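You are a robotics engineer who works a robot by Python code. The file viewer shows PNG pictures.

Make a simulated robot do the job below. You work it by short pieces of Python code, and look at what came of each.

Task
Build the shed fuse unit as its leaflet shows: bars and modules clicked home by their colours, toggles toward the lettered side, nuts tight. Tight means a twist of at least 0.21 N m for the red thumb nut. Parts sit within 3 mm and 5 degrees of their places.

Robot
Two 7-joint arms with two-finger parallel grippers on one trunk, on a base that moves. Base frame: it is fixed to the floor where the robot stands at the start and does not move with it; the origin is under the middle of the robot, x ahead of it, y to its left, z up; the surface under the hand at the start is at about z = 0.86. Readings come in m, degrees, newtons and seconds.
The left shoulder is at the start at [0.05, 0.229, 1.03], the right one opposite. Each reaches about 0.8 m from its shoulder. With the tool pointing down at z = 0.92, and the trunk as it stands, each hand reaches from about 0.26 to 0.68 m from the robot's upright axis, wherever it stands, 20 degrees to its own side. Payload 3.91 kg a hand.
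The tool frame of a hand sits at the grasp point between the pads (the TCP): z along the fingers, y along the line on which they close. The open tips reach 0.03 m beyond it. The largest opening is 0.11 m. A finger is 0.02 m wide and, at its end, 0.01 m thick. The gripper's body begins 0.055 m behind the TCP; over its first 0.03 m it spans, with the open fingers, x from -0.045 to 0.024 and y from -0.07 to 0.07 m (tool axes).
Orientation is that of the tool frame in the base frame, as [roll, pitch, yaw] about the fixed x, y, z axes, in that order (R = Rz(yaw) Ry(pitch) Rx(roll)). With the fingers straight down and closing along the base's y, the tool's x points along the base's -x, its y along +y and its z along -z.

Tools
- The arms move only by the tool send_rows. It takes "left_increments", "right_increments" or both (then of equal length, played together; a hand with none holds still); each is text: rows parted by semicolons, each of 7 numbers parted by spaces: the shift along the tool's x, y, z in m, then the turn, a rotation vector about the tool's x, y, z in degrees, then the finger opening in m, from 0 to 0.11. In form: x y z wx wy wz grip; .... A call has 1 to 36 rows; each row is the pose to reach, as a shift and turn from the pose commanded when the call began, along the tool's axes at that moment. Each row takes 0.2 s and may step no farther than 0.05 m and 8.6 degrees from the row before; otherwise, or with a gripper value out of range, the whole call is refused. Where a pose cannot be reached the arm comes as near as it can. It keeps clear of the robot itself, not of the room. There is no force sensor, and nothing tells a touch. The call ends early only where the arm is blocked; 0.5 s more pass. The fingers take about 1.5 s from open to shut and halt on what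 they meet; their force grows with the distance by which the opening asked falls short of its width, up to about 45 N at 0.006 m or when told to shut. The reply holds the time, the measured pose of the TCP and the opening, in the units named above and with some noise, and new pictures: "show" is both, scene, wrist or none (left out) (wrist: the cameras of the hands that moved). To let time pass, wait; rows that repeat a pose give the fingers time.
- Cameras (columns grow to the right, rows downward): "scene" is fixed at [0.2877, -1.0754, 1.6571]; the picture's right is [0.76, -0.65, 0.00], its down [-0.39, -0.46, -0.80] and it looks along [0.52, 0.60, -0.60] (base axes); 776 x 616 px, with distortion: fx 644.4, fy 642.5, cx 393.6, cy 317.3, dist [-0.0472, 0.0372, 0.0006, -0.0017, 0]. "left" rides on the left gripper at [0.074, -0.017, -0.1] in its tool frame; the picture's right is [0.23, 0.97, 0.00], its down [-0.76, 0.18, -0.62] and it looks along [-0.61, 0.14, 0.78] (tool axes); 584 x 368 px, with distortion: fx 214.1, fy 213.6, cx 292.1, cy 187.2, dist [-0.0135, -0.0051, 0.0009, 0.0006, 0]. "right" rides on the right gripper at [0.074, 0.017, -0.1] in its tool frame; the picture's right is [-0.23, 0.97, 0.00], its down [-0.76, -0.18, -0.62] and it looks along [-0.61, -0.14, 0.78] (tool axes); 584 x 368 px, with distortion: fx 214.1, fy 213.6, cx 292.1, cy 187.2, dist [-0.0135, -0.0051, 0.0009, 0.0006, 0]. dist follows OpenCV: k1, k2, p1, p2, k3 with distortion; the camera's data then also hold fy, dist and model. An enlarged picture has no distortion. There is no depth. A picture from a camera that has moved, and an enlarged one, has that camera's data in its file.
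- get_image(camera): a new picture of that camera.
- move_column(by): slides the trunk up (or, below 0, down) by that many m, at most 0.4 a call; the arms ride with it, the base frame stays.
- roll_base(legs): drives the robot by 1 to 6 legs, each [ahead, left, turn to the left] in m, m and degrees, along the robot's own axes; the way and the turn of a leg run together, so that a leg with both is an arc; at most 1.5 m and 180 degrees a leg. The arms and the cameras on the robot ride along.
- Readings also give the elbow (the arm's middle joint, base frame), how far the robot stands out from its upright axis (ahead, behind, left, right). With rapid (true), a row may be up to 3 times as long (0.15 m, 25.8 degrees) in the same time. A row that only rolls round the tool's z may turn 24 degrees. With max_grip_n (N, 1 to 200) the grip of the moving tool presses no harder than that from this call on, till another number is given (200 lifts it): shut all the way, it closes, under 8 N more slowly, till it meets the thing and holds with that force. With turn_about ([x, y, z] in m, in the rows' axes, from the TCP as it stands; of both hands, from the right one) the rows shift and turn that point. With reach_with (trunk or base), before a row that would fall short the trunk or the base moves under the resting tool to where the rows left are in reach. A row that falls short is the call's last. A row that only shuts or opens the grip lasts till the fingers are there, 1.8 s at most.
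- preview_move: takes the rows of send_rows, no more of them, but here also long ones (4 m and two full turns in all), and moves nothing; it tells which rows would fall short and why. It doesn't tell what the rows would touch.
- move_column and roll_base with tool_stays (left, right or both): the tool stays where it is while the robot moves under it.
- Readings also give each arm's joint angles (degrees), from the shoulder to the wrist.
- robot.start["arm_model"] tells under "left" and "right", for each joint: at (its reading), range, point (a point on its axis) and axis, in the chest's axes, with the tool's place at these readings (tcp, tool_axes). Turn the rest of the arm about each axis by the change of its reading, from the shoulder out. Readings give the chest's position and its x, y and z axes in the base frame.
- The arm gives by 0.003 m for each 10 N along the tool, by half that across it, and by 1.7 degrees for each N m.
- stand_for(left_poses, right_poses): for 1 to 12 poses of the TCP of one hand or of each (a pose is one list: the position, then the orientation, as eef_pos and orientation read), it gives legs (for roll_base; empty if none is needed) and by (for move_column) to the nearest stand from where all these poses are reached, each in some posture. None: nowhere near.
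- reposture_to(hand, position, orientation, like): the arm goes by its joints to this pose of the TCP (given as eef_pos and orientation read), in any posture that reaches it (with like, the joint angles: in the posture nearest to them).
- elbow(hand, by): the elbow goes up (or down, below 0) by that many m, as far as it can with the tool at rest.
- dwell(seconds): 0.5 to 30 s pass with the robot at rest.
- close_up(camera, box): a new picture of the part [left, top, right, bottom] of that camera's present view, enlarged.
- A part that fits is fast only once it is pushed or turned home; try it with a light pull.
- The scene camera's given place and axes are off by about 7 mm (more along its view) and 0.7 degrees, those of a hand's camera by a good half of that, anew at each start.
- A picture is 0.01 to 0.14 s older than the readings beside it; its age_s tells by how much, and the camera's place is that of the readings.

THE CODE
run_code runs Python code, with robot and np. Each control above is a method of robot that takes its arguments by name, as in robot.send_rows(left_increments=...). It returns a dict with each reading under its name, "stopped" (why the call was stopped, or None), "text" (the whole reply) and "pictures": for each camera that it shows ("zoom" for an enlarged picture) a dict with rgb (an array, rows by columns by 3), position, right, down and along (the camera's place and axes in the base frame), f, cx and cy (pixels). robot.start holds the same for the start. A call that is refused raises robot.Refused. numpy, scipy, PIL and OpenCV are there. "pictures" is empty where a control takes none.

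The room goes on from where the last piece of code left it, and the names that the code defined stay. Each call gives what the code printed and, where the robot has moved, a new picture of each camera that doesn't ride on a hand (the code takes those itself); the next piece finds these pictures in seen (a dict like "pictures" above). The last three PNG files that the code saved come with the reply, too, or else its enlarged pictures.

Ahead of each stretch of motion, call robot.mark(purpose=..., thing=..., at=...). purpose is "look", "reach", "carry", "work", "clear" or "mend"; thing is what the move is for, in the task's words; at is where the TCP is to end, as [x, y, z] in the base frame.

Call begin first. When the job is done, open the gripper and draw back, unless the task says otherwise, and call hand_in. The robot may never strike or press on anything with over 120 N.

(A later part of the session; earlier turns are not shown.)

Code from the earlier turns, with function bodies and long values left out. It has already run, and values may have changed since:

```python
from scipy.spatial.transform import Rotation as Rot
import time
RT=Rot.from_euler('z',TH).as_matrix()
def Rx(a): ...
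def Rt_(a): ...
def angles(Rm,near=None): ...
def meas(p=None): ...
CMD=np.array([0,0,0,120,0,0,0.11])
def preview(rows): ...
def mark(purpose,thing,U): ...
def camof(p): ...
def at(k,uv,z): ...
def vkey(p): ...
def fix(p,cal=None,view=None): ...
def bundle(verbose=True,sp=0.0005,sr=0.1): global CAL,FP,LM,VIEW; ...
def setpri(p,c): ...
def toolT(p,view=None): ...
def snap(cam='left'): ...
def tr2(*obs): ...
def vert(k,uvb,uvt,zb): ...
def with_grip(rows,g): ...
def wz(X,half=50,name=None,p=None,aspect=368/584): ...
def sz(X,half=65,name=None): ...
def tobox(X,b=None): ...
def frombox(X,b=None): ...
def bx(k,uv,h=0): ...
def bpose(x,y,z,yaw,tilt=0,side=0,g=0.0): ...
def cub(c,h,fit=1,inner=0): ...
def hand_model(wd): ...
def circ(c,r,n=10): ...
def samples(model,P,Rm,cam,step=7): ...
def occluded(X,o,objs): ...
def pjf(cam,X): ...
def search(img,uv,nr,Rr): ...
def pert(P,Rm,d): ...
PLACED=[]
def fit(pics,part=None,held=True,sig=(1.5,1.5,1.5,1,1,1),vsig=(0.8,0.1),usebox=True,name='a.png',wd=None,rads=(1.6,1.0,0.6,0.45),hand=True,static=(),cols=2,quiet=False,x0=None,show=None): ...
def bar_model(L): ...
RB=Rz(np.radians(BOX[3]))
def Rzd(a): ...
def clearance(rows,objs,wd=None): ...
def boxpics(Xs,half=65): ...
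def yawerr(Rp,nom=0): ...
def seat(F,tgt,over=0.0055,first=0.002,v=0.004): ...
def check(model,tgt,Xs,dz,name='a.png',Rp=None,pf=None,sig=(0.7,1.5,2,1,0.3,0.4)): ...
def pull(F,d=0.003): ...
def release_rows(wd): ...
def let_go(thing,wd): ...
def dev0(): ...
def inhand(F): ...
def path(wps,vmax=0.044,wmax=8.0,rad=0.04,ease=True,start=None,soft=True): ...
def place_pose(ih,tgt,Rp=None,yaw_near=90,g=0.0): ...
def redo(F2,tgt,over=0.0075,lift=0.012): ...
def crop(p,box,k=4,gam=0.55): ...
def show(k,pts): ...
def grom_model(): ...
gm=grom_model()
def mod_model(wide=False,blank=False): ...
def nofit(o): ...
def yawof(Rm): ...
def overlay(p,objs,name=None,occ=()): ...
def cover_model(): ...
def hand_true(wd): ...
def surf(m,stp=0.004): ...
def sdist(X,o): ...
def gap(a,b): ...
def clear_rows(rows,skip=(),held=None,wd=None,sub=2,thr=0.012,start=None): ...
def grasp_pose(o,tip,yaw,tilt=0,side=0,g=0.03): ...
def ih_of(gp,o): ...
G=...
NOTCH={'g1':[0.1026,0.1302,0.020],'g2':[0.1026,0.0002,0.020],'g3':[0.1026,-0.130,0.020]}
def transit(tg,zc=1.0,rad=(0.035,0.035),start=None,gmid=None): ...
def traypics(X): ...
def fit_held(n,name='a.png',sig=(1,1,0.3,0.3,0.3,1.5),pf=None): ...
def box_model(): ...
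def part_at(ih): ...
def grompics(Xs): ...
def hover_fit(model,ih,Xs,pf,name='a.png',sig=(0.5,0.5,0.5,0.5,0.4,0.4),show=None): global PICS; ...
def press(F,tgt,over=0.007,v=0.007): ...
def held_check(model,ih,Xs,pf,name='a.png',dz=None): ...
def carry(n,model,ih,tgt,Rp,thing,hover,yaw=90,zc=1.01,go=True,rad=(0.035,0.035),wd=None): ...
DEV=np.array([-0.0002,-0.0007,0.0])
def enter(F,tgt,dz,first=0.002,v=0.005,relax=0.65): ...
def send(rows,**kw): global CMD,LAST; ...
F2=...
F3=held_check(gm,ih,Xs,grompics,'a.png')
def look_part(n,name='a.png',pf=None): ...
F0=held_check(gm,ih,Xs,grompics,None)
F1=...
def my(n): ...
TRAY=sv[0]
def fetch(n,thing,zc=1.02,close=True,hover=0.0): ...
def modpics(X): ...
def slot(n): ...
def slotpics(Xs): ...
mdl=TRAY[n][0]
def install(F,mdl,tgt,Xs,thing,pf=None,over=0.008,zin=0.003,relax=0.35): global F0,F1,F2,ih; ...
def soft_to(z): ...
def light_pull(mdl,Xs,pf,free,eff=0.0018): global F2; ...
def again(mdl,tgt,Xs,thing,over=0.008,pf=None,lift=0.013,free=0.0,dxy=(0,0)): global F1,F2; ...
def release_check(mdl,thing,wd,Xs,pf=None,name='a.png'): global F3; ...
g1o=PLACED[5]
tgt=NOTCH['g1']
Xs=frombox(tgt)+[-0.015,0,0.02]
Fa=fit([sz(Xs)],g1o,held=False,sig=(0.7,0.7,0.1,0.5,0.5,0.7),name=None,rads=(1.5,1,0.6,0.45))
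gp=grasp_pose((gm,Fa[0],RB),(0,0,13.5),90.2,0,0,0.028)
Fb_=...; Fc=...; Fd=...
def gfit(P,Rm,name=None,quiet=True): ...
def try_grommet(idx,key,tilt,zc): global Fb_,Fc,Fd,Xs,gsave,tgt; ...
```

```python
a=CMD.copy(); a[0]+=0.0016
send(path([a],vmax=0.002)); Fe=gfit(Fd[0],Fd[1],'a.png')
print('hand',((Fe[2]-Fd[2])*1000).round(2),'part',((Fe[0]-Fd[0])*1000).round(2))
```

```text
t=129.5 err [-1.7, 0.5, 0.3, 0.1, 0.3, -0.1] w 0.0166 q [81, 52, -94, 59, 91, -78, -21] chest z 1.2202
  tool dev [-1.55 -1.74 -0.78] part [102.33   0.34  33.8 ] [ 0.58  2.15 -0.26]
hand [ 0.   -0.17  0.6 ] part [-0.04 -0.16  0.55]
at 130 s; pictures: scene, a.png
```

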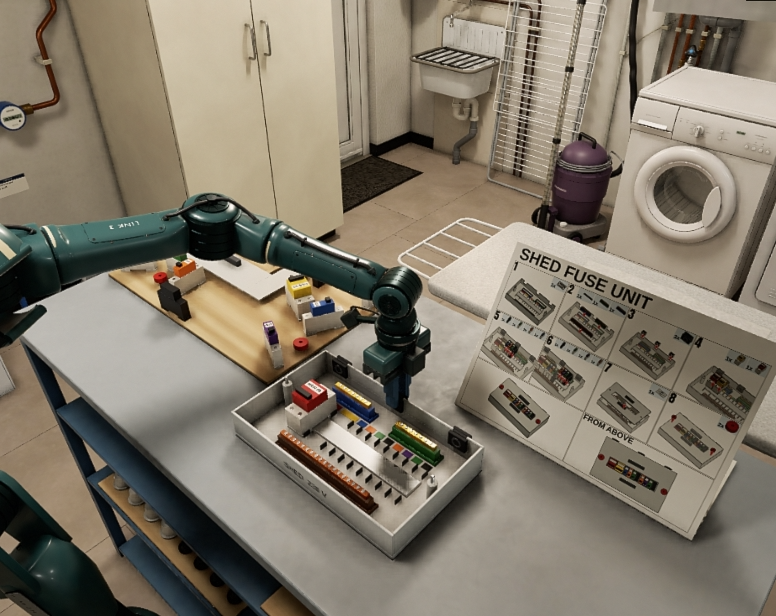

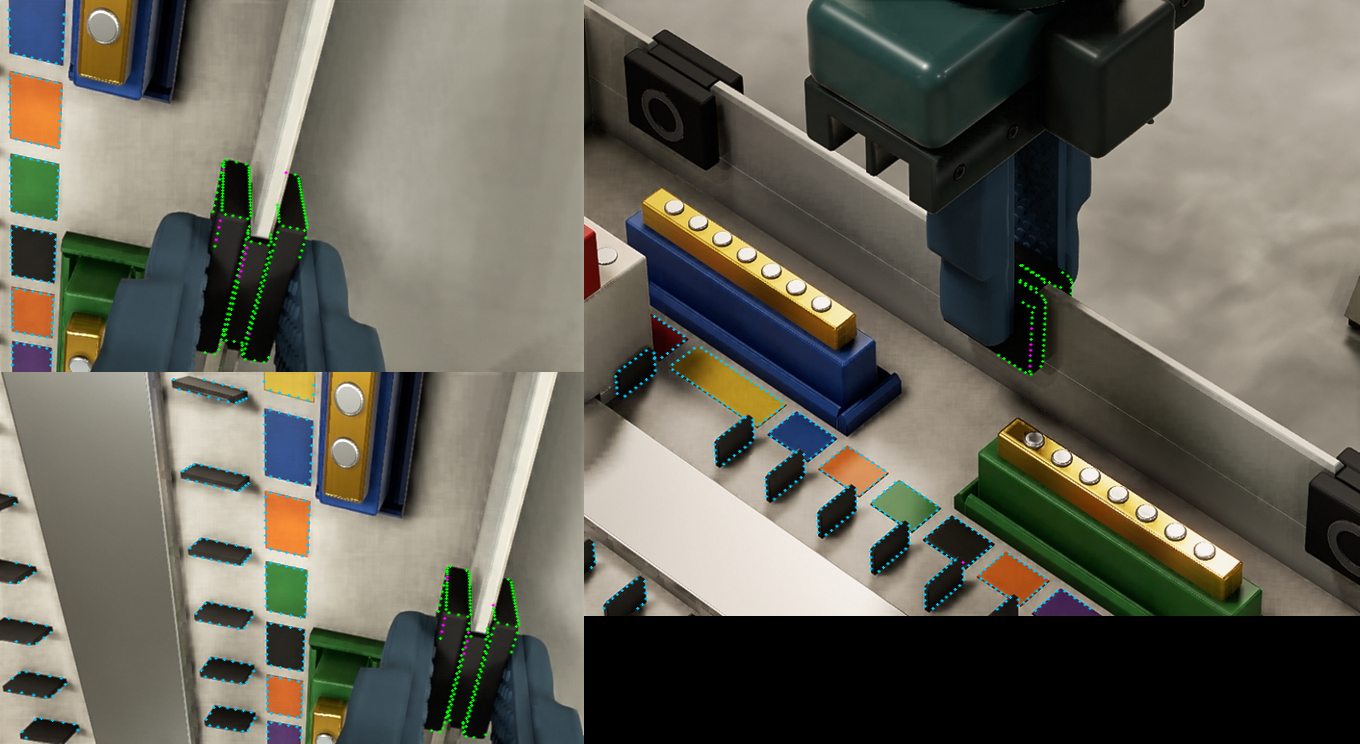

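```python
mark('mend','grommet',Fd[2])
zs=Fd[2][2]; a=CMD.copy(); a[0]+=0.0002; a[2]=zs+0.029; b=a.copy(); b[2]=zs-0.007
send(np.vstack([path([a],vmax=0.012),path([b],vmax=0.007,start=a)])); Ff=gfit(Fd[0],Fd[1],'b.png')
mark('work','grommet',Ff[2])
a=CMD.copy(); rows=[]
for dz in (-0.004,-0.0015,0.0,0.0008,0.0013,0.0015): b=a.copy(); b[2]=Ff[2][2]+dz; rows.append(b)
send(rows); Fg=gfit(Ff[0],Ff[1],'a.png')
print('hand',((Fg[2]-Ff[2])*1000).round(2),'part',((Fg[0]-Ff[0])*1000).round(2))
```

```text
t=132.3 err [-2.1, 0.3, 6.4, 0.2, -0.1, -0.1] w 0.0166 q [81, 51, -95, 58, 92, -77, -22] chest z 1.2203
  tool dev [-0.74 -1.61  6.83] part [103.28   0.45  33.27] [0.68 1.97 0.14]
t=133.7 err [-1.1, -1.0, -0.2, 0.0, 0.2, 0.0] w 0.0166 q [81, 51, -95, 59, 91, -77, -21] chest z 1.2212
  tool dev [-0.63 -1.66 -1.25] part [103.4    0.39  33.37] [0.85 1.93 0.12]
hand [ 0.1  -0.04  0.25] part [ 0.13 -0.02  0.1 ]
at 134 s; pictures: scene, b.png, a.png
```

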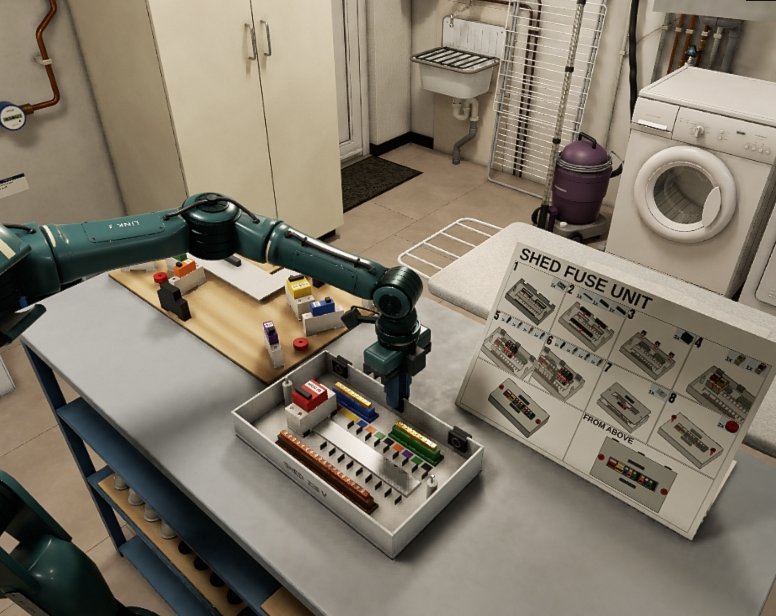

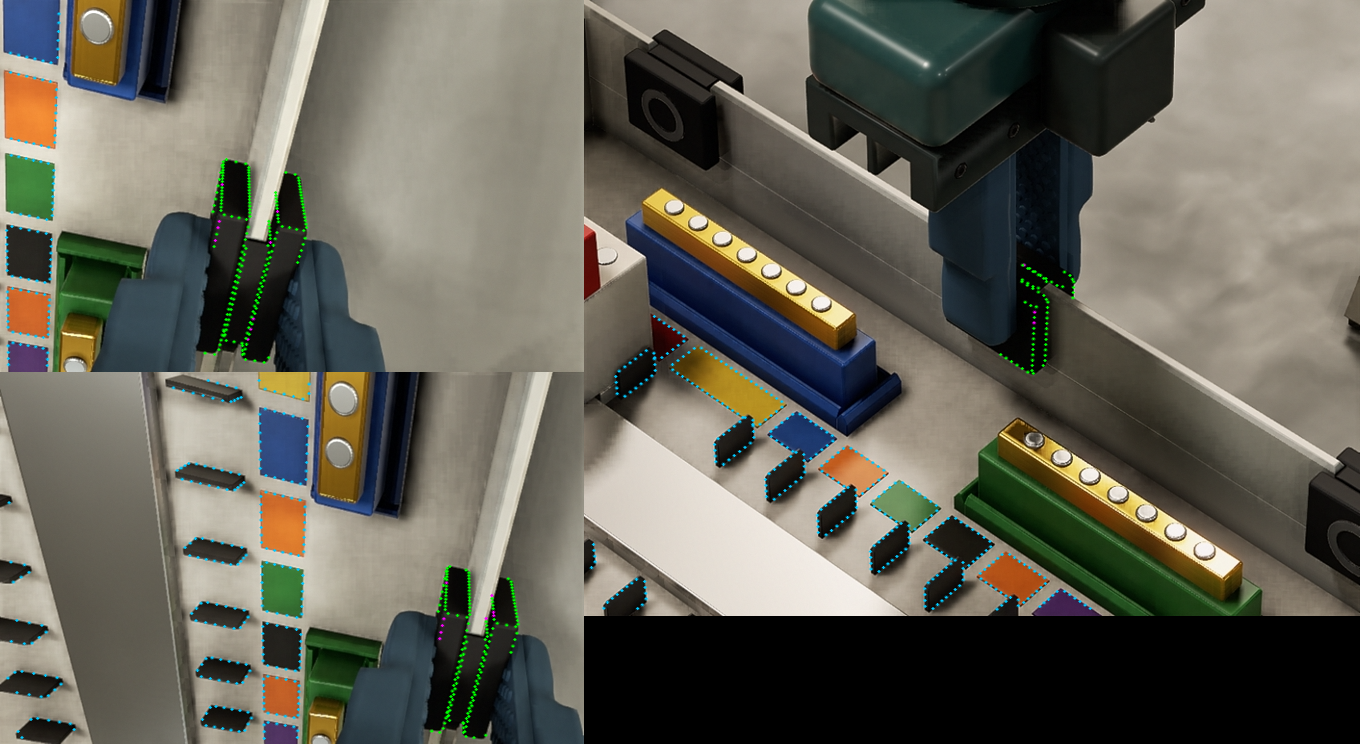

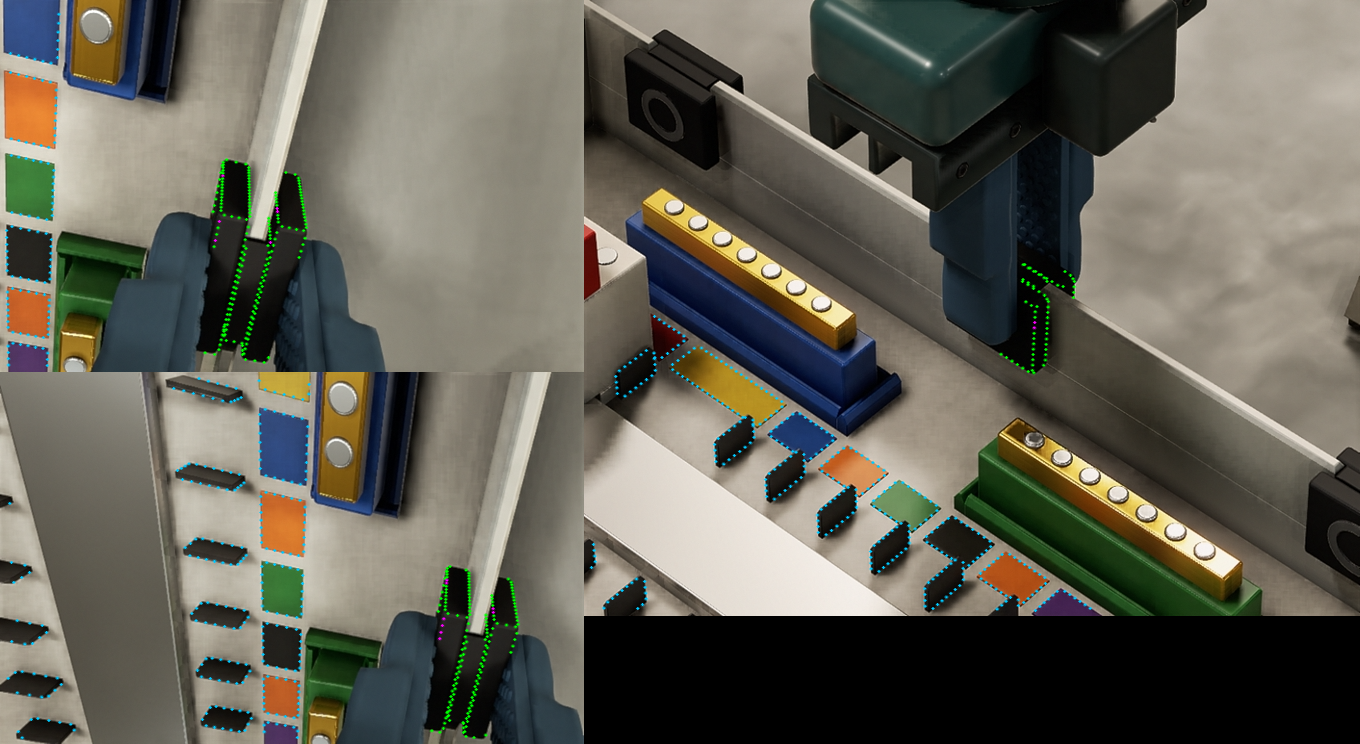

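```python
a=CMD.copy(); a[2]=Ff[2][2]-0.001; a[0]-=0.0004
send(path([a],vmax=0.004)); let_go('grommet',0.028); PLACED.insert(3,gsave)
n='yellow'
gp=G[n].copy(); rows=transit(gp,1.02); print(preview(rows))
if fetch(n,'yellow RCD module',zc=1.02): ih=fit_held(n,pf=modpics)
```

```text
t=134.3 err [-0.7, -1.0, 2.1, 0.1, 0.1, -0.0] w 0.0166 q [81, 51, -95, 59, 91, -77, -21] chest z 1.2214
t=135.0 err [-1.1, 0.5, -2.0, 0.1, 0.1, 0.1] w 0.0275 q [81, 51, -95, 59, 91, -77, -21] chest z 1.2212
every row is in reach
20 every row is in reach {('hand', 'box'): (0.0113, 0), ('hand', 'p3'): (0.0044, 0), ('hand', 'yellow'): (0.0037, 19)}
t=140.2 err [-0.7, 1.5, 0.9, -0.3, -0.1, 0.2] w 0.0443 q [80, 95, -98, 68, 98, -74, -170] chest z 1.2163
0b:86/0.29 0b:47/0.19 0P:236/0.08 1b:103/0.35 1b:16/0.21 1P:221/0.08 2b:300/0.18 2b:25/0.20 2b:210/0.14 2b:160/0.18 2P:208/0.23
tool dev mm [-1.4  -1.95  0.25] deg [-0.08  0.22 -0.15] scene [0. 0. 0.]
part dev mm [ 2.08  0.23 -0.07] deg [ 0.39  0.05 -0.01] sd [0.13 0.08 0.12] [0.11 0.13 0.11]
part [ 0.8147 -0.236   0.8683] rpy [   0.39    0.05 -112.02]
in hand [ 1.04 -0.47 77.81] nominal [-0.   0.  77.5] rot [ 0.2   0.57 -0.14]
at 140 s; pictures: scene, a.png
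```

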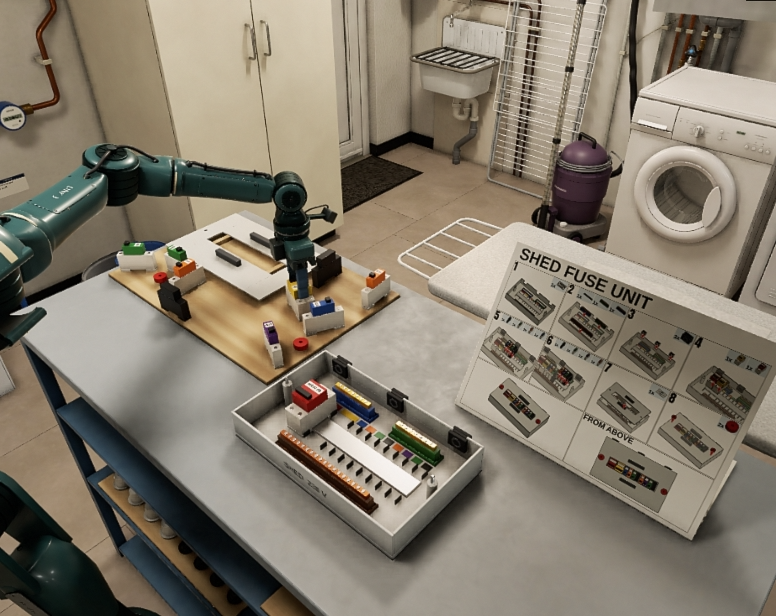

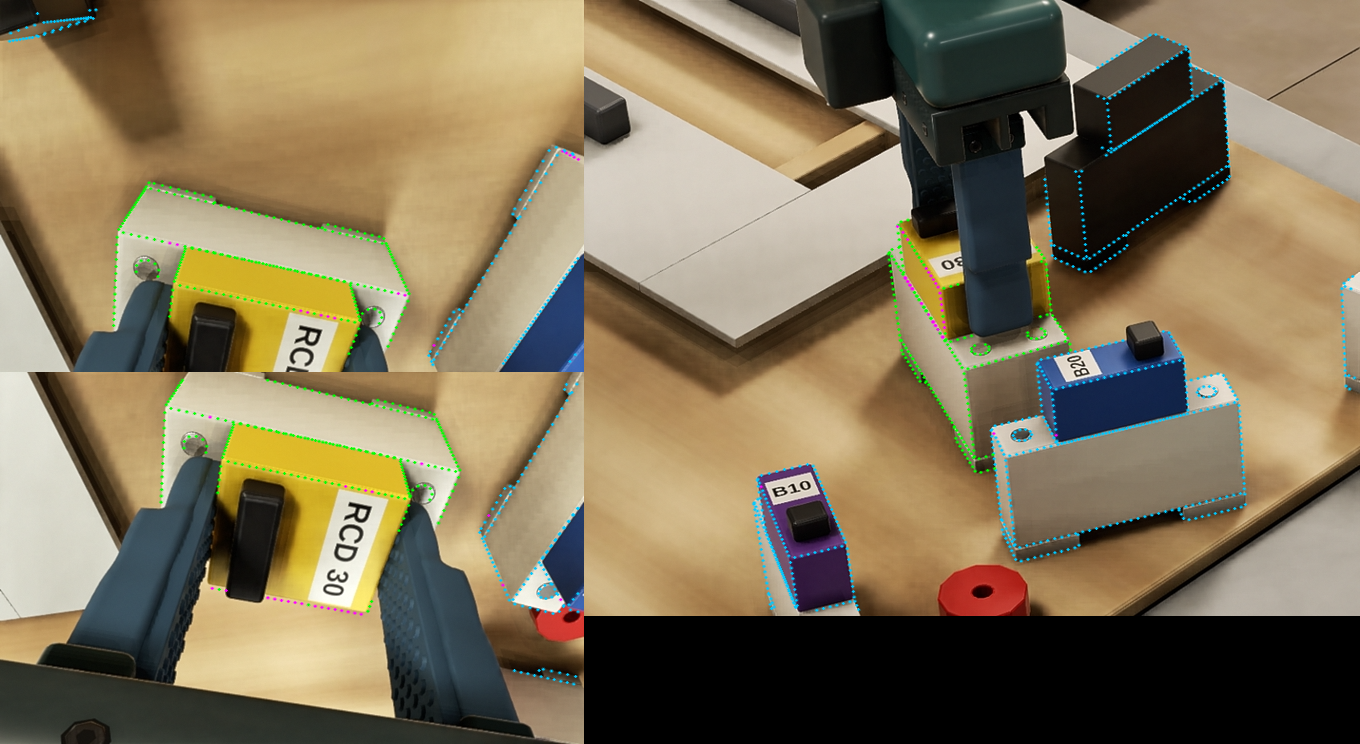

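```python
def install(F,mdl,tgt,Xs,thing,pf=None,over=0.007,zin=0.003,relax=0.35,first=0.002):
    pf=pf or slotpics; global F0,F1,F2,ih,FREE
    mark('work',thing,CMD[:3]-(RB@(tobox(F[0])-np.array(tgt)))); ih=inhand(F)
    e=RB@(tobox(F[0])-np.array(tgt)); e[:2]+=relax*(DEV-(F[2]-CMD[:3]))[:2]
    a=CMD.copy(); a[:2]-=e[:2]; a[3]-=0.7*yawerr(F[1]); a[2]-=first; b=a.copy(); b[2]=CMD[2]-(tobox(F[0])[2]-zin); print('corr',(-e[:2]*1000).round(2))
    send(path([a,b],vmax=0.004,rad=0.001)); F0=held_check(mdl,ih,Xs,pf,'a.png')
    if tobox(F0[0])[2]>zin+0.002: print('NOT IN'); return False
    FREE=F0[2][2]-CMD[2]
    press(F0,tgt,over+FREE); F1=held_check(mdl,ih,Xs,pf,'a.png')
    if tobox(F1[0])[2]>0.0012: print('NOT DOWN'); return False
    return light_pull(mdl,Xs,pf,FREE,0.002)
DEV=np.array([-0.0005,-0.0011,0.0])
mdl=TRAY[n][0]; tgt=slot(n)
tg,ok=carry(n,mdl,ih,np.array(tgt)+[0,-0.0025,0],RB,'yellow RCD module',0.016,yaw=90,zc=1.05,rad=(0.025,0.025))
Xs=frombox(tgt)+[0,-0.005,0.035]
if ok is True: F=hover_fit(mdl,ih,Xs,slotpics)
```

```text
[ 0.6169 -0.53    0.9462 90.1487 -0.2825  0.      0.    ] 21 every row is in reach {('part', 'p6'): (0.0038, 18), ('part', 'box'): (0.0068, 20)}
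t=144.8 err [0.1, 0.8, 0.6, -0.3, 0.1, 0.1] w 0.0443 q [80, 68, -89, 98, 85, -83, 1] chest z 1.2153
0b:37/0.09 0P:178/0.13 1b:80/0.10 1P:194/0.12 2b:10/0.03 2P:108/0.12 3b:26/0.24 3P:90/0.14 4b:315/0.11 4P:338/0.18
tool dev mm [0.76 0.7  0.84] deg [-0.11 -0.09 -0.18] scene [ 0.05 -0.3  -0.02]
part dev mm [ 0.14 -0.74  0.16] deg [-0.98 -0.08 -0.07] sd [0.07 0.11 0.11] [0.13 0.1  0.09]
part in box mm [ 1.52 58.52 17.  ] rpy [-0.81  0.03 -0.18]
at 145 s; pictures: scene, a.png
```

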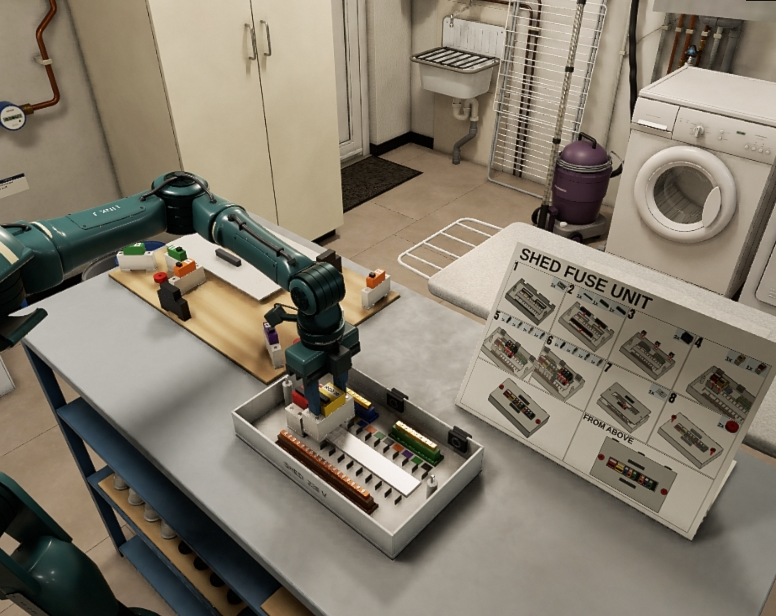

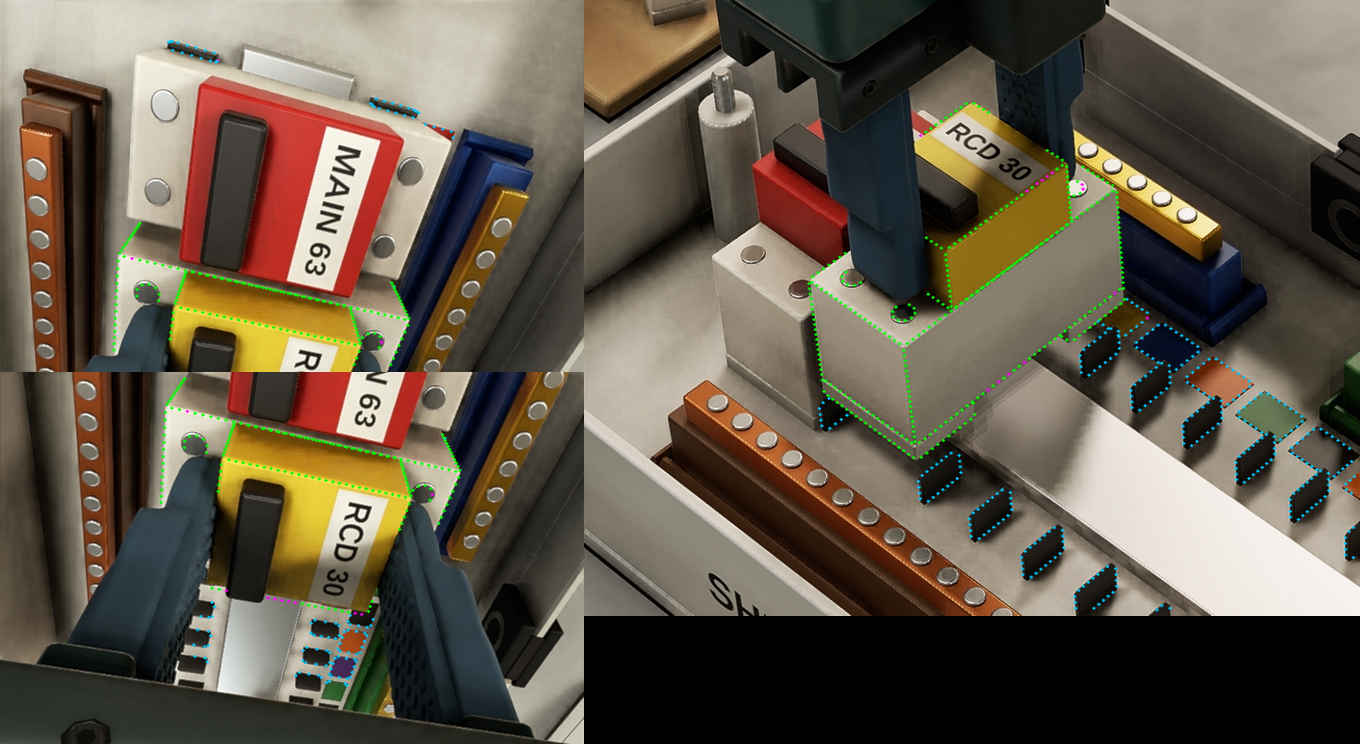

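```python
_fit=fit
def fit(pics,part=None,**kw):
    if kw.get('usebox',True) and 'static' not in kw: kw['static']=[o for o in PLACED if o[0] is not gm]
    return _fit(pics,part,**kw)
def corrected(F,tgt,Rp=None,relax=0.35,rg=0.6):
    Rp=RB if Rp is None else Rp
    rv=Rot.from_matrix(Rp@F[1].T).as_rotvec()*rg; dR=Rot.from_rotvec(rv).as_matrix()
    e=RB@(tobox(F[0])-np.array(tgt)); e[:2]+=relax*(DEV-(F[2]-CMD[:3]))[:2]; e[2]=0
    arm=F[2]-F[0]; a=CMD.copy(); a[:3]+=dR@arm-arm-e; a[3:6]=angles(RT@dR@RT.T@Rt_(CMD[3:6]),CMD[3])
    print('corr',(-e[:2]*1000).round(2),np.degrees(rv).round(2)); return a
def install(F,mdl,tgt,Xs,thing,pf=None,over=0.007,zin=0.003,relax=0.35,first=0.002):
    pf=pf or slotpics; global F0,F1,F2,ih,FREE
    mark('work',thing,CMD[:3]-(RB@(tobox(F[0])-np.array(tgt)))); ih=inhand(F)
    a=corrected(F,tgt,relax=relax); b=a.copy(); a[2]-=first; b[2]-=tobox(F[0])[2]-zin
    send(path([a,b],vmax=0.004,rad=0.001)); F0=held_check(mdl,ih,Xs,pf,'a.png')
    if tobox(F0[0])[2]>zin+0.002: print('NOT IN'); return False
    FREE=F0[2][2]-CMD[2]
    press(F0,tgt,over+FREE); F1=held_check(mdl,ih,Xs,pf,'a.png')
    if tobox(F1[0])[2]>0.0012: print('NOT DOWN'); return False
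    return light_pull(mdl,Xs,pf,FREE,0.002)
F=fit(PICS,(mdl,)+part_at(ih),sig=(0.5,0.5,0.5,0.5,0.4,0.4),vsig=(1.5,0.15),rads=(2.5,1.5,1,0.6,0.45),x0=F[2]-CMD[:3],name=None)
ok=install(F,mdl,np.array(tgt)+[0,-0.00015,0],Xs,'yellow RCD module',relax=0.25); print(ok)
```

```text
0b:38/0.10 0b:150/0.18 0b:159/0.26 0b:321/0.12 0P:178/0.22 1b:80/0.18 1b:116/0.18 1b:4/0.52 1b:146/0.33 1b:57/0.26 1P:195/0.22 2b:10/0.15 2b:183/0.18 2b:174/0.11 2P:108/0.21 3b:26/0.25 3b:195/0.29 3b:111/0.11 3P:91/0.27 4b:316/0.11 4b:198/0.14 4b:12/0.14 4b:129/0.14 4b:179/0.24 4P:335/0.14
tool dev mm [1.07 0.19 1.32] deg [ 0.19  0.03 -0.14] scene [-0.02 -0.42  0.23]
part dev mm [ 0.01 -0.39 -0.36] deg [-0.47  0.09 -0.01] sd [0.07 0.1  0.08] [0.11 0.1  0.09]
part in box mm [ 1.54 58.78 16.96] rpy [ 0.    0.32 -0.08]
corr [-1.16  1.51] [ 0.   -0.19  0.05]
t=146.5 err [-0.3, 2.2, 0.9, 0.0, -0.0, 0.0] w 0.0443 q [79, 68, -89, 98, 84, -80, 2] chest z 1.2153
0b:38/0.09 0b:130/0.18 0b:142/0.28 0b:328/0.09 0P:93/0.07 1b:75/0.13 1b:116/0.20 1b:148/0.32 1b:68/0.10 1P:121/0.11 2b:16/0.15 2b:168/0.19 2b:171/0.07 2P:60/0.06 3b:31/0.16 3b:196/0.28 3b:141/0.10 3P:53/0.15 4b:306/0.10 4b:199/0.14 4b:12/0.15 4b:145/0.14 4b:176/0.21 4P:319/0.17
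tool dev mm [ 0.52 -0.14  1.02] deg [-0.07 -0.    0.15] scene [-0.  -0.4  0.2]
part dev mm [ 0.09  0.01 -0.03] deg [-0.44 -0.21 -0.08] sd [0.08 0.11 0.08] [0.12 0.11 0.09]
part in box mm [-0.03 59.62  2.67] rpy [-0.7  -0.11  0.18]
t=147.4 err [0.1, 0.4, 7.7, 0.1, 0.2, 0.1] w 0.0443 q [78, 68, -89, 98, 84, -80, 1] chest z 1.2147
0b:38/0.10 0b:127/0.18 0b:138/0.26 0b:336/0.10 0P:87/0.06 1b:75/0.14 1b:118/0.19 1b:147/0.27 1b:74/0.10 1P:113/0.09 2b:16/0.17 2b:164/0.19 2b:175/0.07 2P:57/0.05 3b:32/0.16 3b:193/0.29 3b:144/0.11 3P:48/0.15 4b:304/0.10 4b:198/0.14 4b:12/0.16 4b:144/0.14 4b:174/0.22 4P:314/0.21
tool dev mm [ 0.64 -0.07  8.02] deg [0.09 0.01 0.18] scene [ 0.   -0.39  0.18]
part dev mm [ 0.04  0.08 -0.02] deg [-0.35 -0.16 -0.07] sd [0.09 0.12 0.08] [0.12 0.11 0.1 ]
part in box mm [ 0.02 59.99  0.01] rpy [-0.45 -0.04  0.22]
t=148.4 err [0.1, 0.4, -1.3, 0.1, 0.2, 0.1] w 0.0443 q [78, 68, -89, 98, 84, -80, 2] chest z 1.2148
0b:38/0.11 0b:127/0.18 0b:138/0.24 0b:337/0.09 0P:88/0.05 1b:75/0.14 1b:118/0.18 1b:147/0.27 1b:74/0.10 1P:113/0.09 2b:16/0.18 2b:164/0.19 2b:173/0.07 2P:57/0.05 3b:32/0.15 3b:194/0.28 3b:144/0.11 3P:48/0.15 4b:305/0.10 4b:198/0.13 4b:11/0.13 4b:144/0.15 4b:174/0.21 4P:312/0.23
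tool dev mm [ 0.64 -0.07 -0.98] deg [0.09 0.02 0.18] scene [ 0.01 -0.38  0.18]
part dev mm [0.06 0.12 0.01] deg [-0.33 -0.18 -0.05] sd [0.09 0.12 0.08] [0.12 0.11 0.1 ]
part in box mm [ 0.04 60.03  0.04] rpy [-0.42 -0.06  0.25]
RISE mm 0.03 hand rise 0.0
True
at 148 s; pictures: scene, a.png
```

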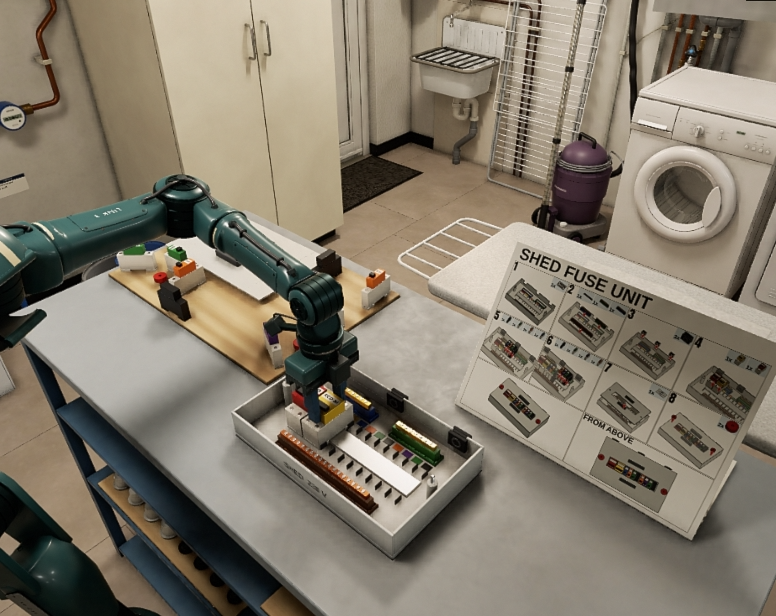

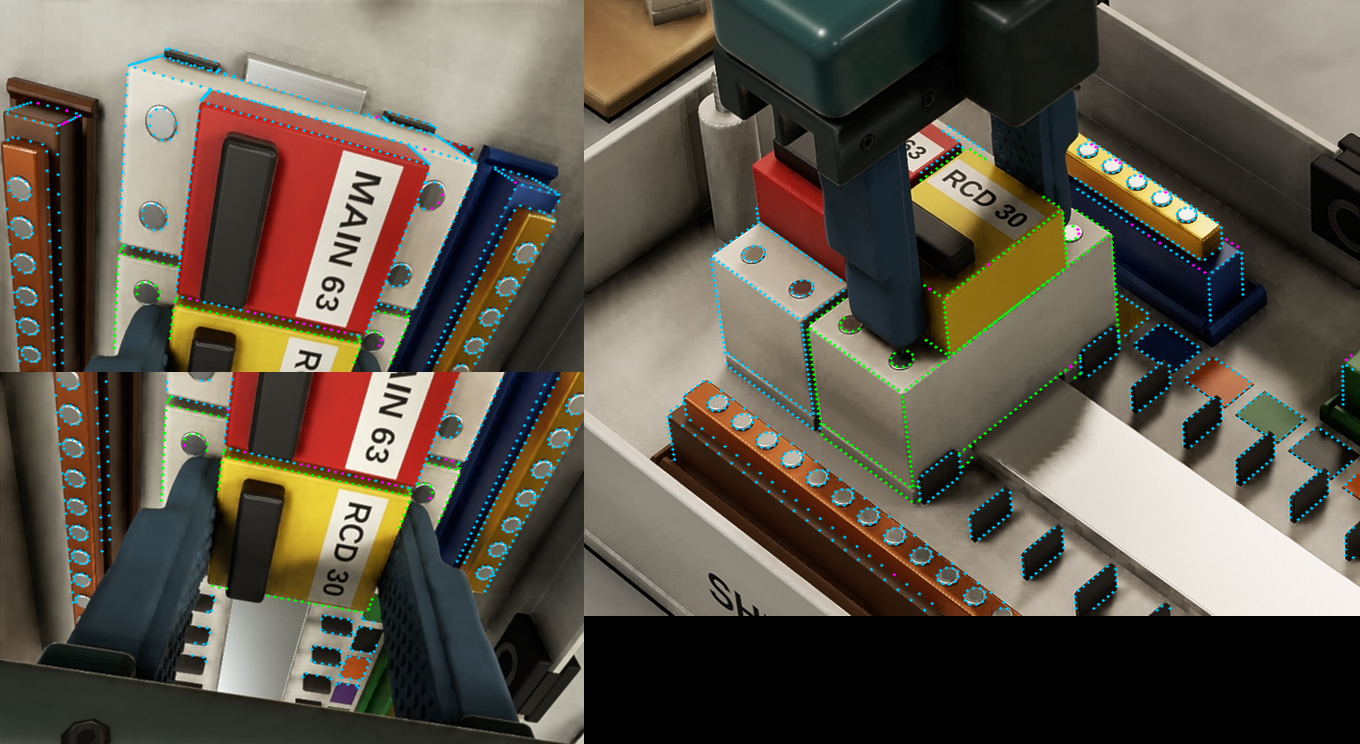

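```python
import io,contextlib
def fit(pics,part=None,**kw):
    if kw.get('usebox',True) and 'static' not in kw: kw['static']=[o for o in PLACED if o[0] is not gm]
    buf=io.StringIO()
    with contextlib.redirect_stdout(buf): F=_fit(pics,part,**kw)
    ls=buf.getvalue().split('\n')
    if len(ls)>3: print(' ',' '.join(x for x in ls[0].split() if 'P' in x),'|',ls[1].split('scene')[0],'|',ls[3])
    return F
release_check(mdl,'yellow RCD module',0.056,Xs,name=None)
PLACED.append((mdl,frombox(slot('yellow')),RB))
n='orange2'
if fetch(n,'orange B16 module',zc=1.02): ih=fit_held(n,pf=modpics)
```

```text
t=149.2 err [-0.8, -0.5, -0.4, 0.0, 0.1, 0.1] w 0.0563 q [78, 68, -89, 98, 84, -81, 2] chest z 1.215
  0P:96/0.09 1P:143/0.12 2P:69/0.08 3P:61/0.10 4P:323/0.19 | tool dev mm [-0.09 -0.95  0.27] deg [0.09 0.03 0.16]  | part in box mm [ 0.02 60.06 -0.04] rpy [-0.33  0.02  0.18]
SPRING mm [-0.73 -0.88  1.24]
19 every row is in reach {('hand', 'p7'): (0.0053, 0), ('hand', 'orange2'): (0.0062, 18)}
t=153.8 err [-0.3, 0.8, 0.4, -0.2, -0.1, 0.0] w 0.0169 q [75, 72, -90, 42, 82, -60, 43] chest z 1.2153
  0P:193/0.12 1P:121/0.11 2P:205/0.16 | tool dev mm [-0.42 -0.43  0.15] deg [ 0.05 -0.03  0.09]  | part [ 0.9425 -0.3305  0.8682] rpy [-0.36  0.21  7.87]
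in hand [21.01 -0.88 73.62] nominal [21.69 -0.   73.01] rot [ 0.23  0.24 -0.54]
at 154 s; pictures: scene, a.png
```

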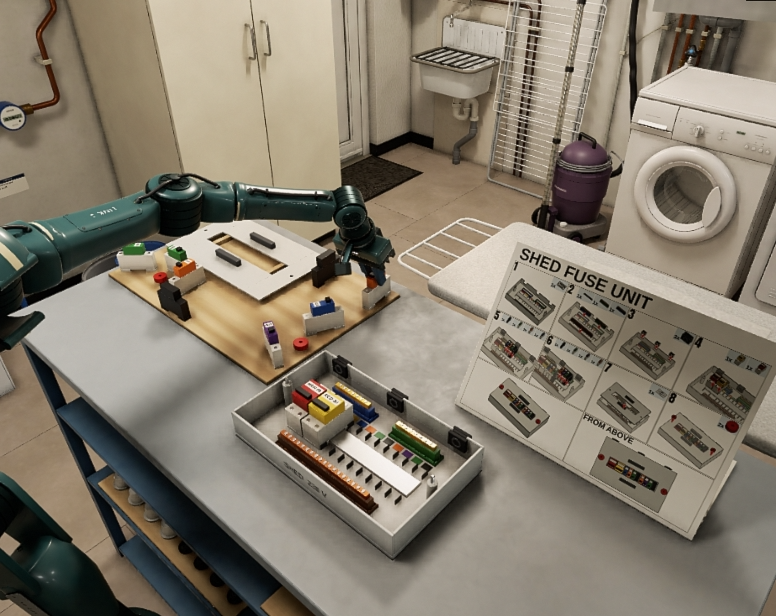

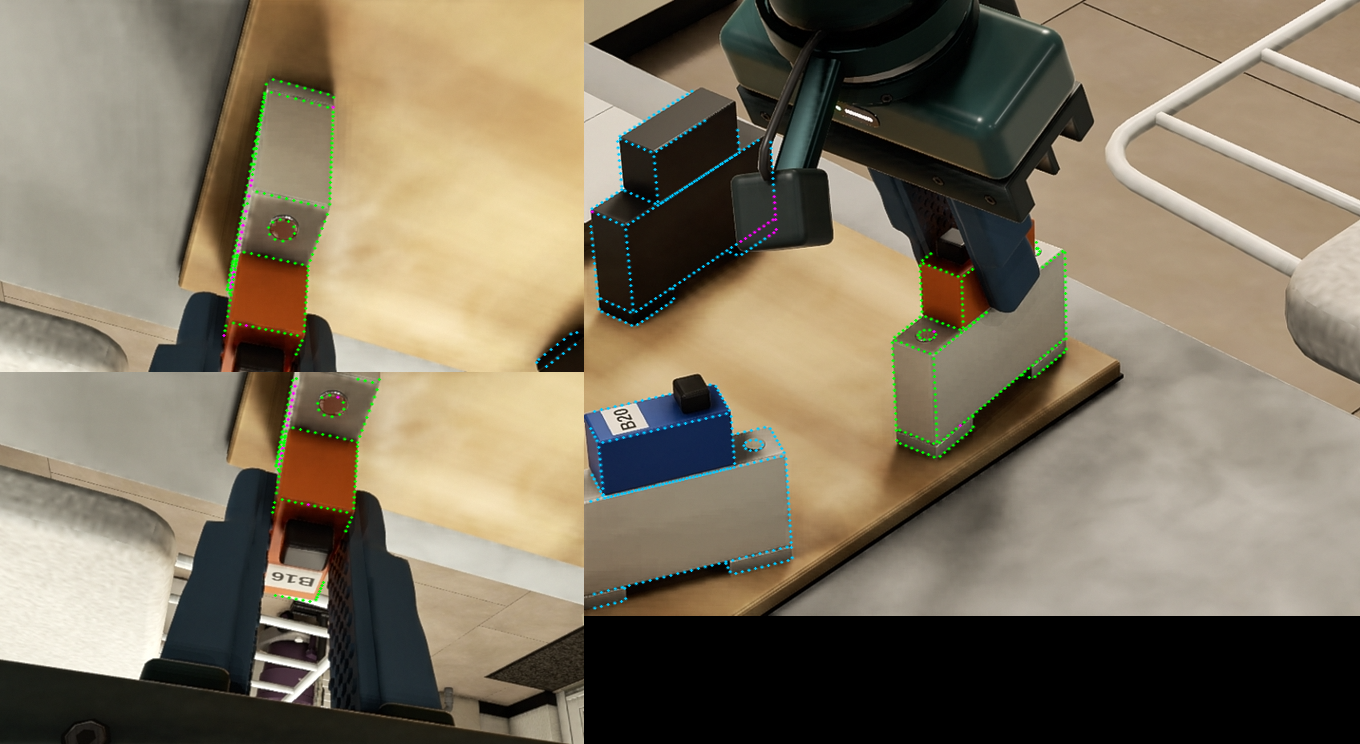

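```python
DEV=np.array([-0.0002,-0.0008,0.0003])
mdl=TRAY[n][0]; tgt=slot(n); thing='orange B16 module'
tg,ok=carry(n,mdl,ih,np.array(tgt)+[0,-0.0005,0],RB,thing,0.015,yaw=180,zc=1.04,rad=(0.04,0.04))
Xs=frombox(tgt)+[0,-0.005,0.035]
if ok is True: F=hover_fit(mdl,ih,Xs,slotpics)
```

```text
[  0.6081  -0.5769   0.9442 179.9267 -22.1211   0.       0.    ] 16 every row is in reach {('hand', 'p7'): (0.0116, 14), ('part', 'box'): (0.0056, 15)}
t=157.3 err [-0.9, 1.8, -0.7, 0.2, 0.1, 0.2] w 0.017 q [77, 58, -88, 103, 60, -89, 108] chest z 1.2169
  0P:208/0.12 1P:135/0.14 2P:169/0.17 3P:69/0.07 4P:240/0.14 | tool dev mm [-0.73  0.19  0.16] deg [0.04 0.08 0.14]  | part in box mm [-0.54 10.74 14.29] rpy [-0.52  0.3   0.12]
at 157 s; pictures: scene, a.png
```

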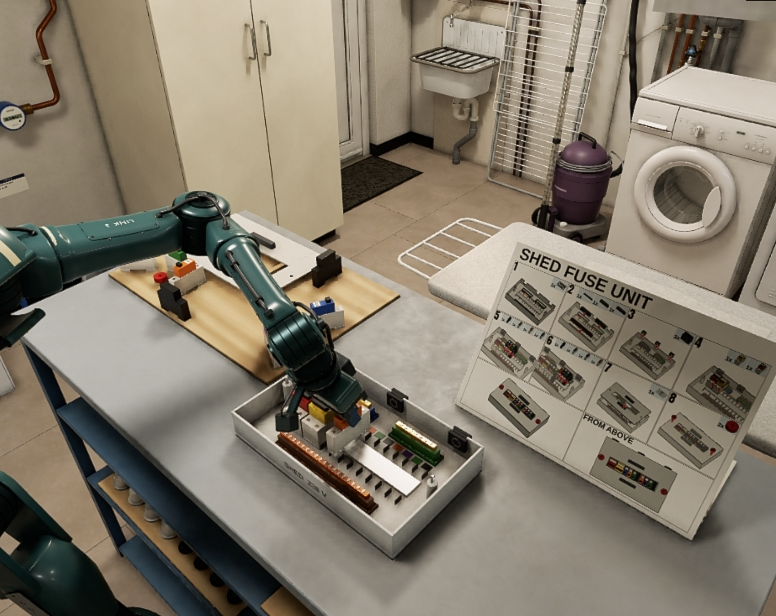

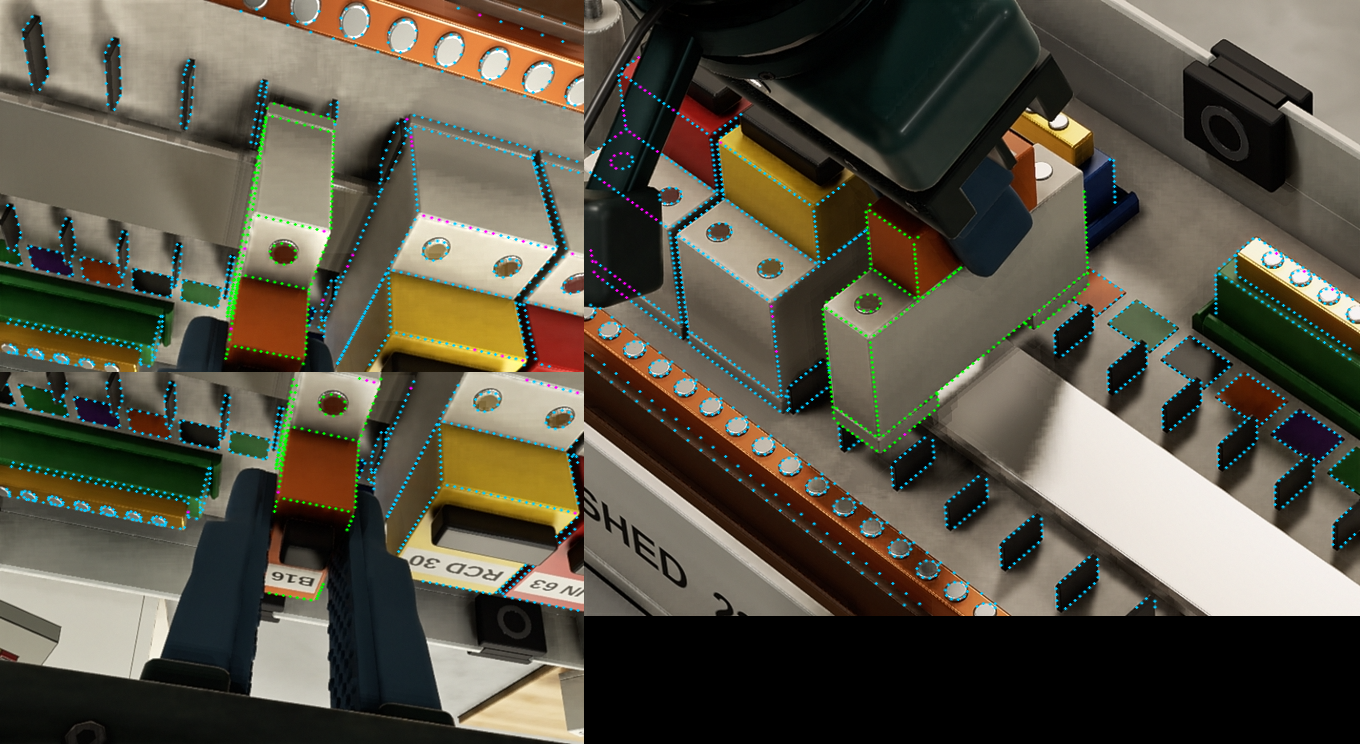

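```python
RSEAT=RB@Rx(np.radians(-0.3))
def install(F,mdl,tgt,Xs,thing,pf=None,over=0.007,zin=0.003,relax=0.3,first=0.002,eff=0.0022):
    pf=pf or slotpics; global F0,F1,F2,ih,FREE
    tgt=np.array(tgt)+[0,-0.0001,0]
    mark('work',thing,CMD[:3]-(RB@(tobox(F[0])-np.array(tgt)))); ih=inhand(F)
    a=corrected(F,tgt,RSEAT,relax=relax); b=a.copy(); a[2]-=first; b[2]-=tobox(F[0])[2]-zin
    send(path([a,b],vmax=0.004,rad=0.001)); F0=held_check(mdl,ih,Xs,pf,'a.png')
    if tobox(F0[0])[2]>zin+0.002: print('NOT IN'); return False
    FREE=F0[2][2]-CMD[2]
    press(F0,tgt,over+FREE); F1=held_check(mdl,ih,Xs,pf,'a.png')
    if tobox(F1[0])[2]>0.0012: print('NOT DOWN'); return False
    return light_pull(mdl,Xs,pf,FREE,eff)
ok=install(F,mdl,tgt,Xs,thing); print(ok)
if ok: release_check(mdl,thing,0.024,Xs,name=None)
```

```text
corr [ 0.38 -0.52] [ 0.13 -0.18 -0.07]
t=158.7 err [0.6, 0.8, 0.2, 0.2, -0.1, -0.1] w 0.017 q [76, 57, -90, 102, 59, -87, 108] chest z 1.2194
  0P:207/0.14 1P:133/0.20 2P:167/0.18 3P:67/0.10 4P:219/0.20 | tool dev mm [-0.53 -0.18 -0.08] deg [ 0.21 -0.08  0.24]  | part in box mm [ 0.15 10.06  2.89] rpy [-0.14  0.03  0.04]
t=159.7 err [0.4, 1.8, 6.1, 0.2, -0.1, -0.1] w 0.017 q [76, 57, -90, 101, 59, -87, 108] chest z 1.2196
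  0P:203/0.14 1P:132/0.16 2P:163/0.19 3P:68/0.12 4P:197/0.19 | tool dev mm [-0.74 -0.49  6.98] deg [ 0.24 -0.03  0.3 ]  | part in box mm [-0.29  9.92  0.1 ] rpy [0.04 0.2  0.06]
t=160.7 err [0.4, 1.8, -3.1, 0.2, -0.1, -0.1] w 0.017 q [76, 57, -90, 102, 59, -87, 108] chest z 1.2199
  0P:205/0.14 1P:130/0.17 2P:165/0.18 3P:68/0.10 4P:198/0.20 | tool dev mm [-0.68 -0.48 -2.26] deg [0.23 0.01 0.3 ]  | part in box mm [-0.31  9.93  0.13] rpy [0.04 0.26 0.05]
RISE mm 0.03 hand rise 0.02
True
t=161.6 err [1.0, 1.3, 1.1, 0.2, -0.1, 0.1] w 0.0238 q [76, 57, -89, 102, 59, -87, 108] chest z 1.2201
  0P:248/0.12 1P:217/0.15 2P:249/0.14 3P:81/0.15 4P:200/0.15 | tool dev mm [ 0.16 -0.46  0.67] deg [ 0.16 -0.05  0.21]  | part in box mm [-0.34  9.97  0.05] rpy [-0.02  0.52  0.15]
SPRING mm [0.84 0.02 2.92]
at 162 s; pictures: scene, a.png
```

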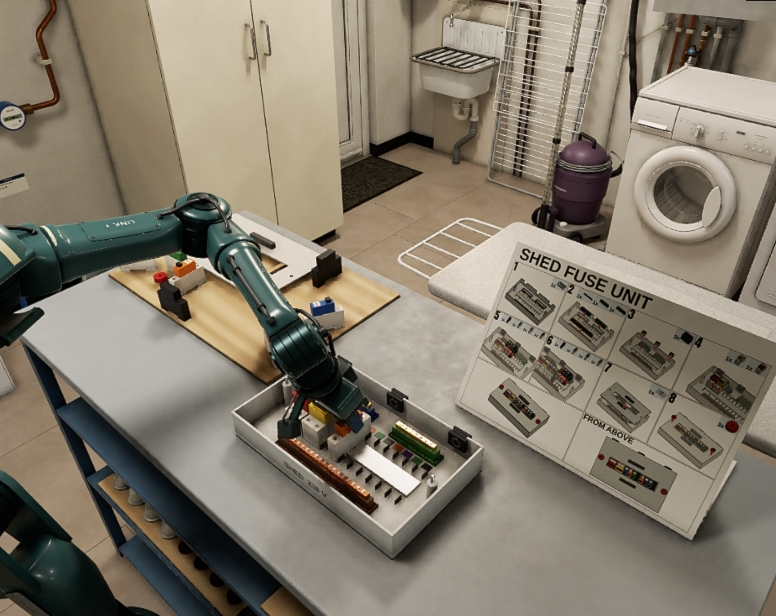

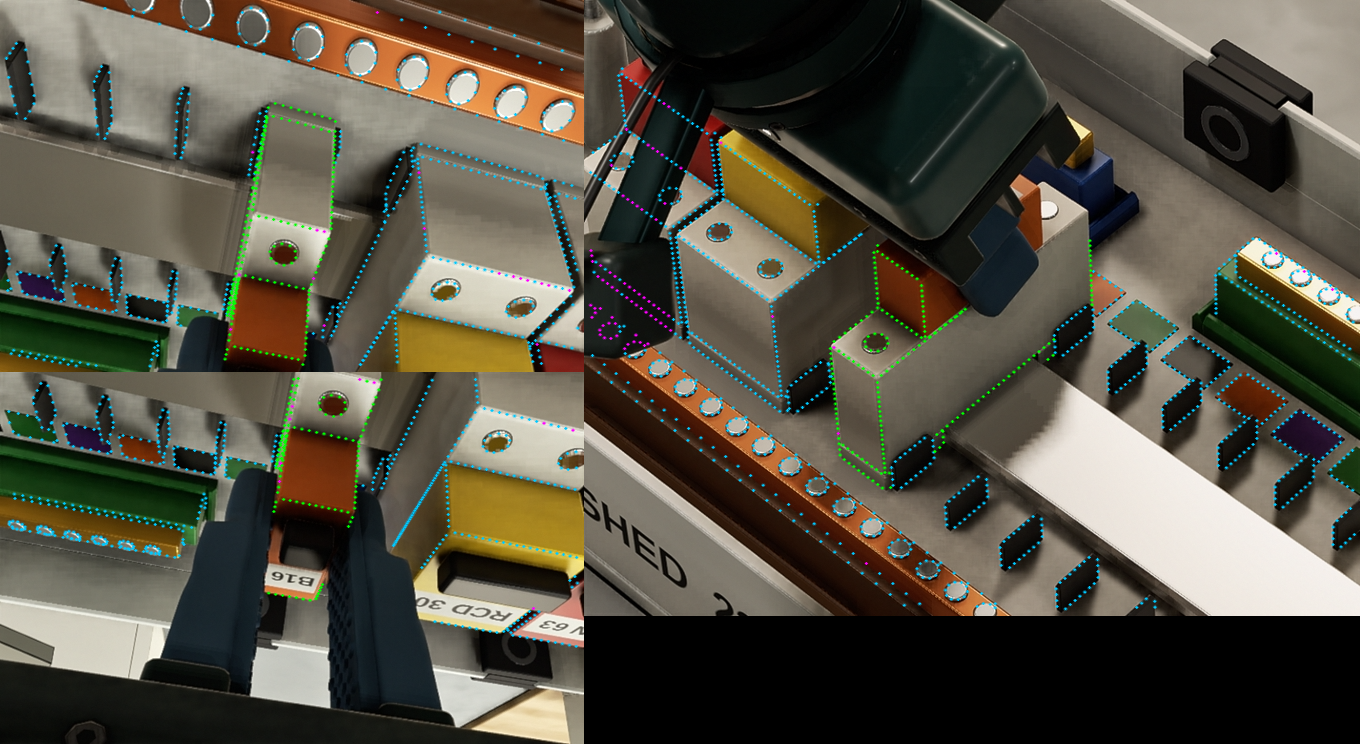

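```python
PLACED.append((mdl,frombox(slot(n)),RB))
n='black2'; thing='black blank module'
if fetch(n,thing,zc=1.02):
    ih=fit_held(n,'b.png',pf=modpics)
    mdl=TRAY[n][0]; tgt=slot(n)
    if abs(LAST['left_width']-0.017)<0.002:
        tg,ok=carry(n,mdl,ih,np.array(tgt)+[0,-0.0005,0],RB,thing,0.015,yaw=180,zc=1.045,rad=(0.04,0.035))
        Xs=frombox(tgt)+[0,-0.005,0.035]
        if ok is True: F=hover_fit(mdl,ih,Xs,slotpics)
```

```text
18 every row is in reach {('hand', 'p7'): (0.0087, 0), ('hand', 'p8'): (0.0026, 0), ('hand', 'black2'): (0.0062, 17)}
t=165.9 err [0.3, 1.1, 0.6, -0.1, 0.1, 0.2] w 0.0163 q [68, 88, -90, 47, 95, -56, 27] chest z 1.2137
  0P:191/0.13 1P:116/0.11 2P:192/0.27 | tool dev mm [-1.33 -1.3   1.54] deg [ 0.01 -0.06  0.06]  | part [ 0.9289 -0.1946  0.8686] rpy [-0.01  0.32  5.16]
in hand [19.21 -0.34 75.56] nominal [20.18 -0.   73.74] rot [-0.01  0.38 -0.05]
[  0.6084  -0.6175   0.9456 180.1924 -20.1911   0.       0.    ] 19 every row is in reach {('part', 'box'): (0.0056, 18)}
t=170.2 err [-0.1, 1.5, 0.3, -0.1, -0.1, 0.3] w 0.0163 q [74, 51, -81, 94, 60, -92, 103] chest z 1.2116
  0P:191/0.12 1P:114/0.15 2P:159/0.12 3P:68/0.15 4P:225/0.15 | tool dev mm [-0.18  0.4   0.11] deg [-0.14 -0.01 -0.13]  | part in box mm [  0.11 -28.09  13.32] rpy [0.65 0.59 1.01]
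at 170 s; pictures: scene, b.png, a.png
```

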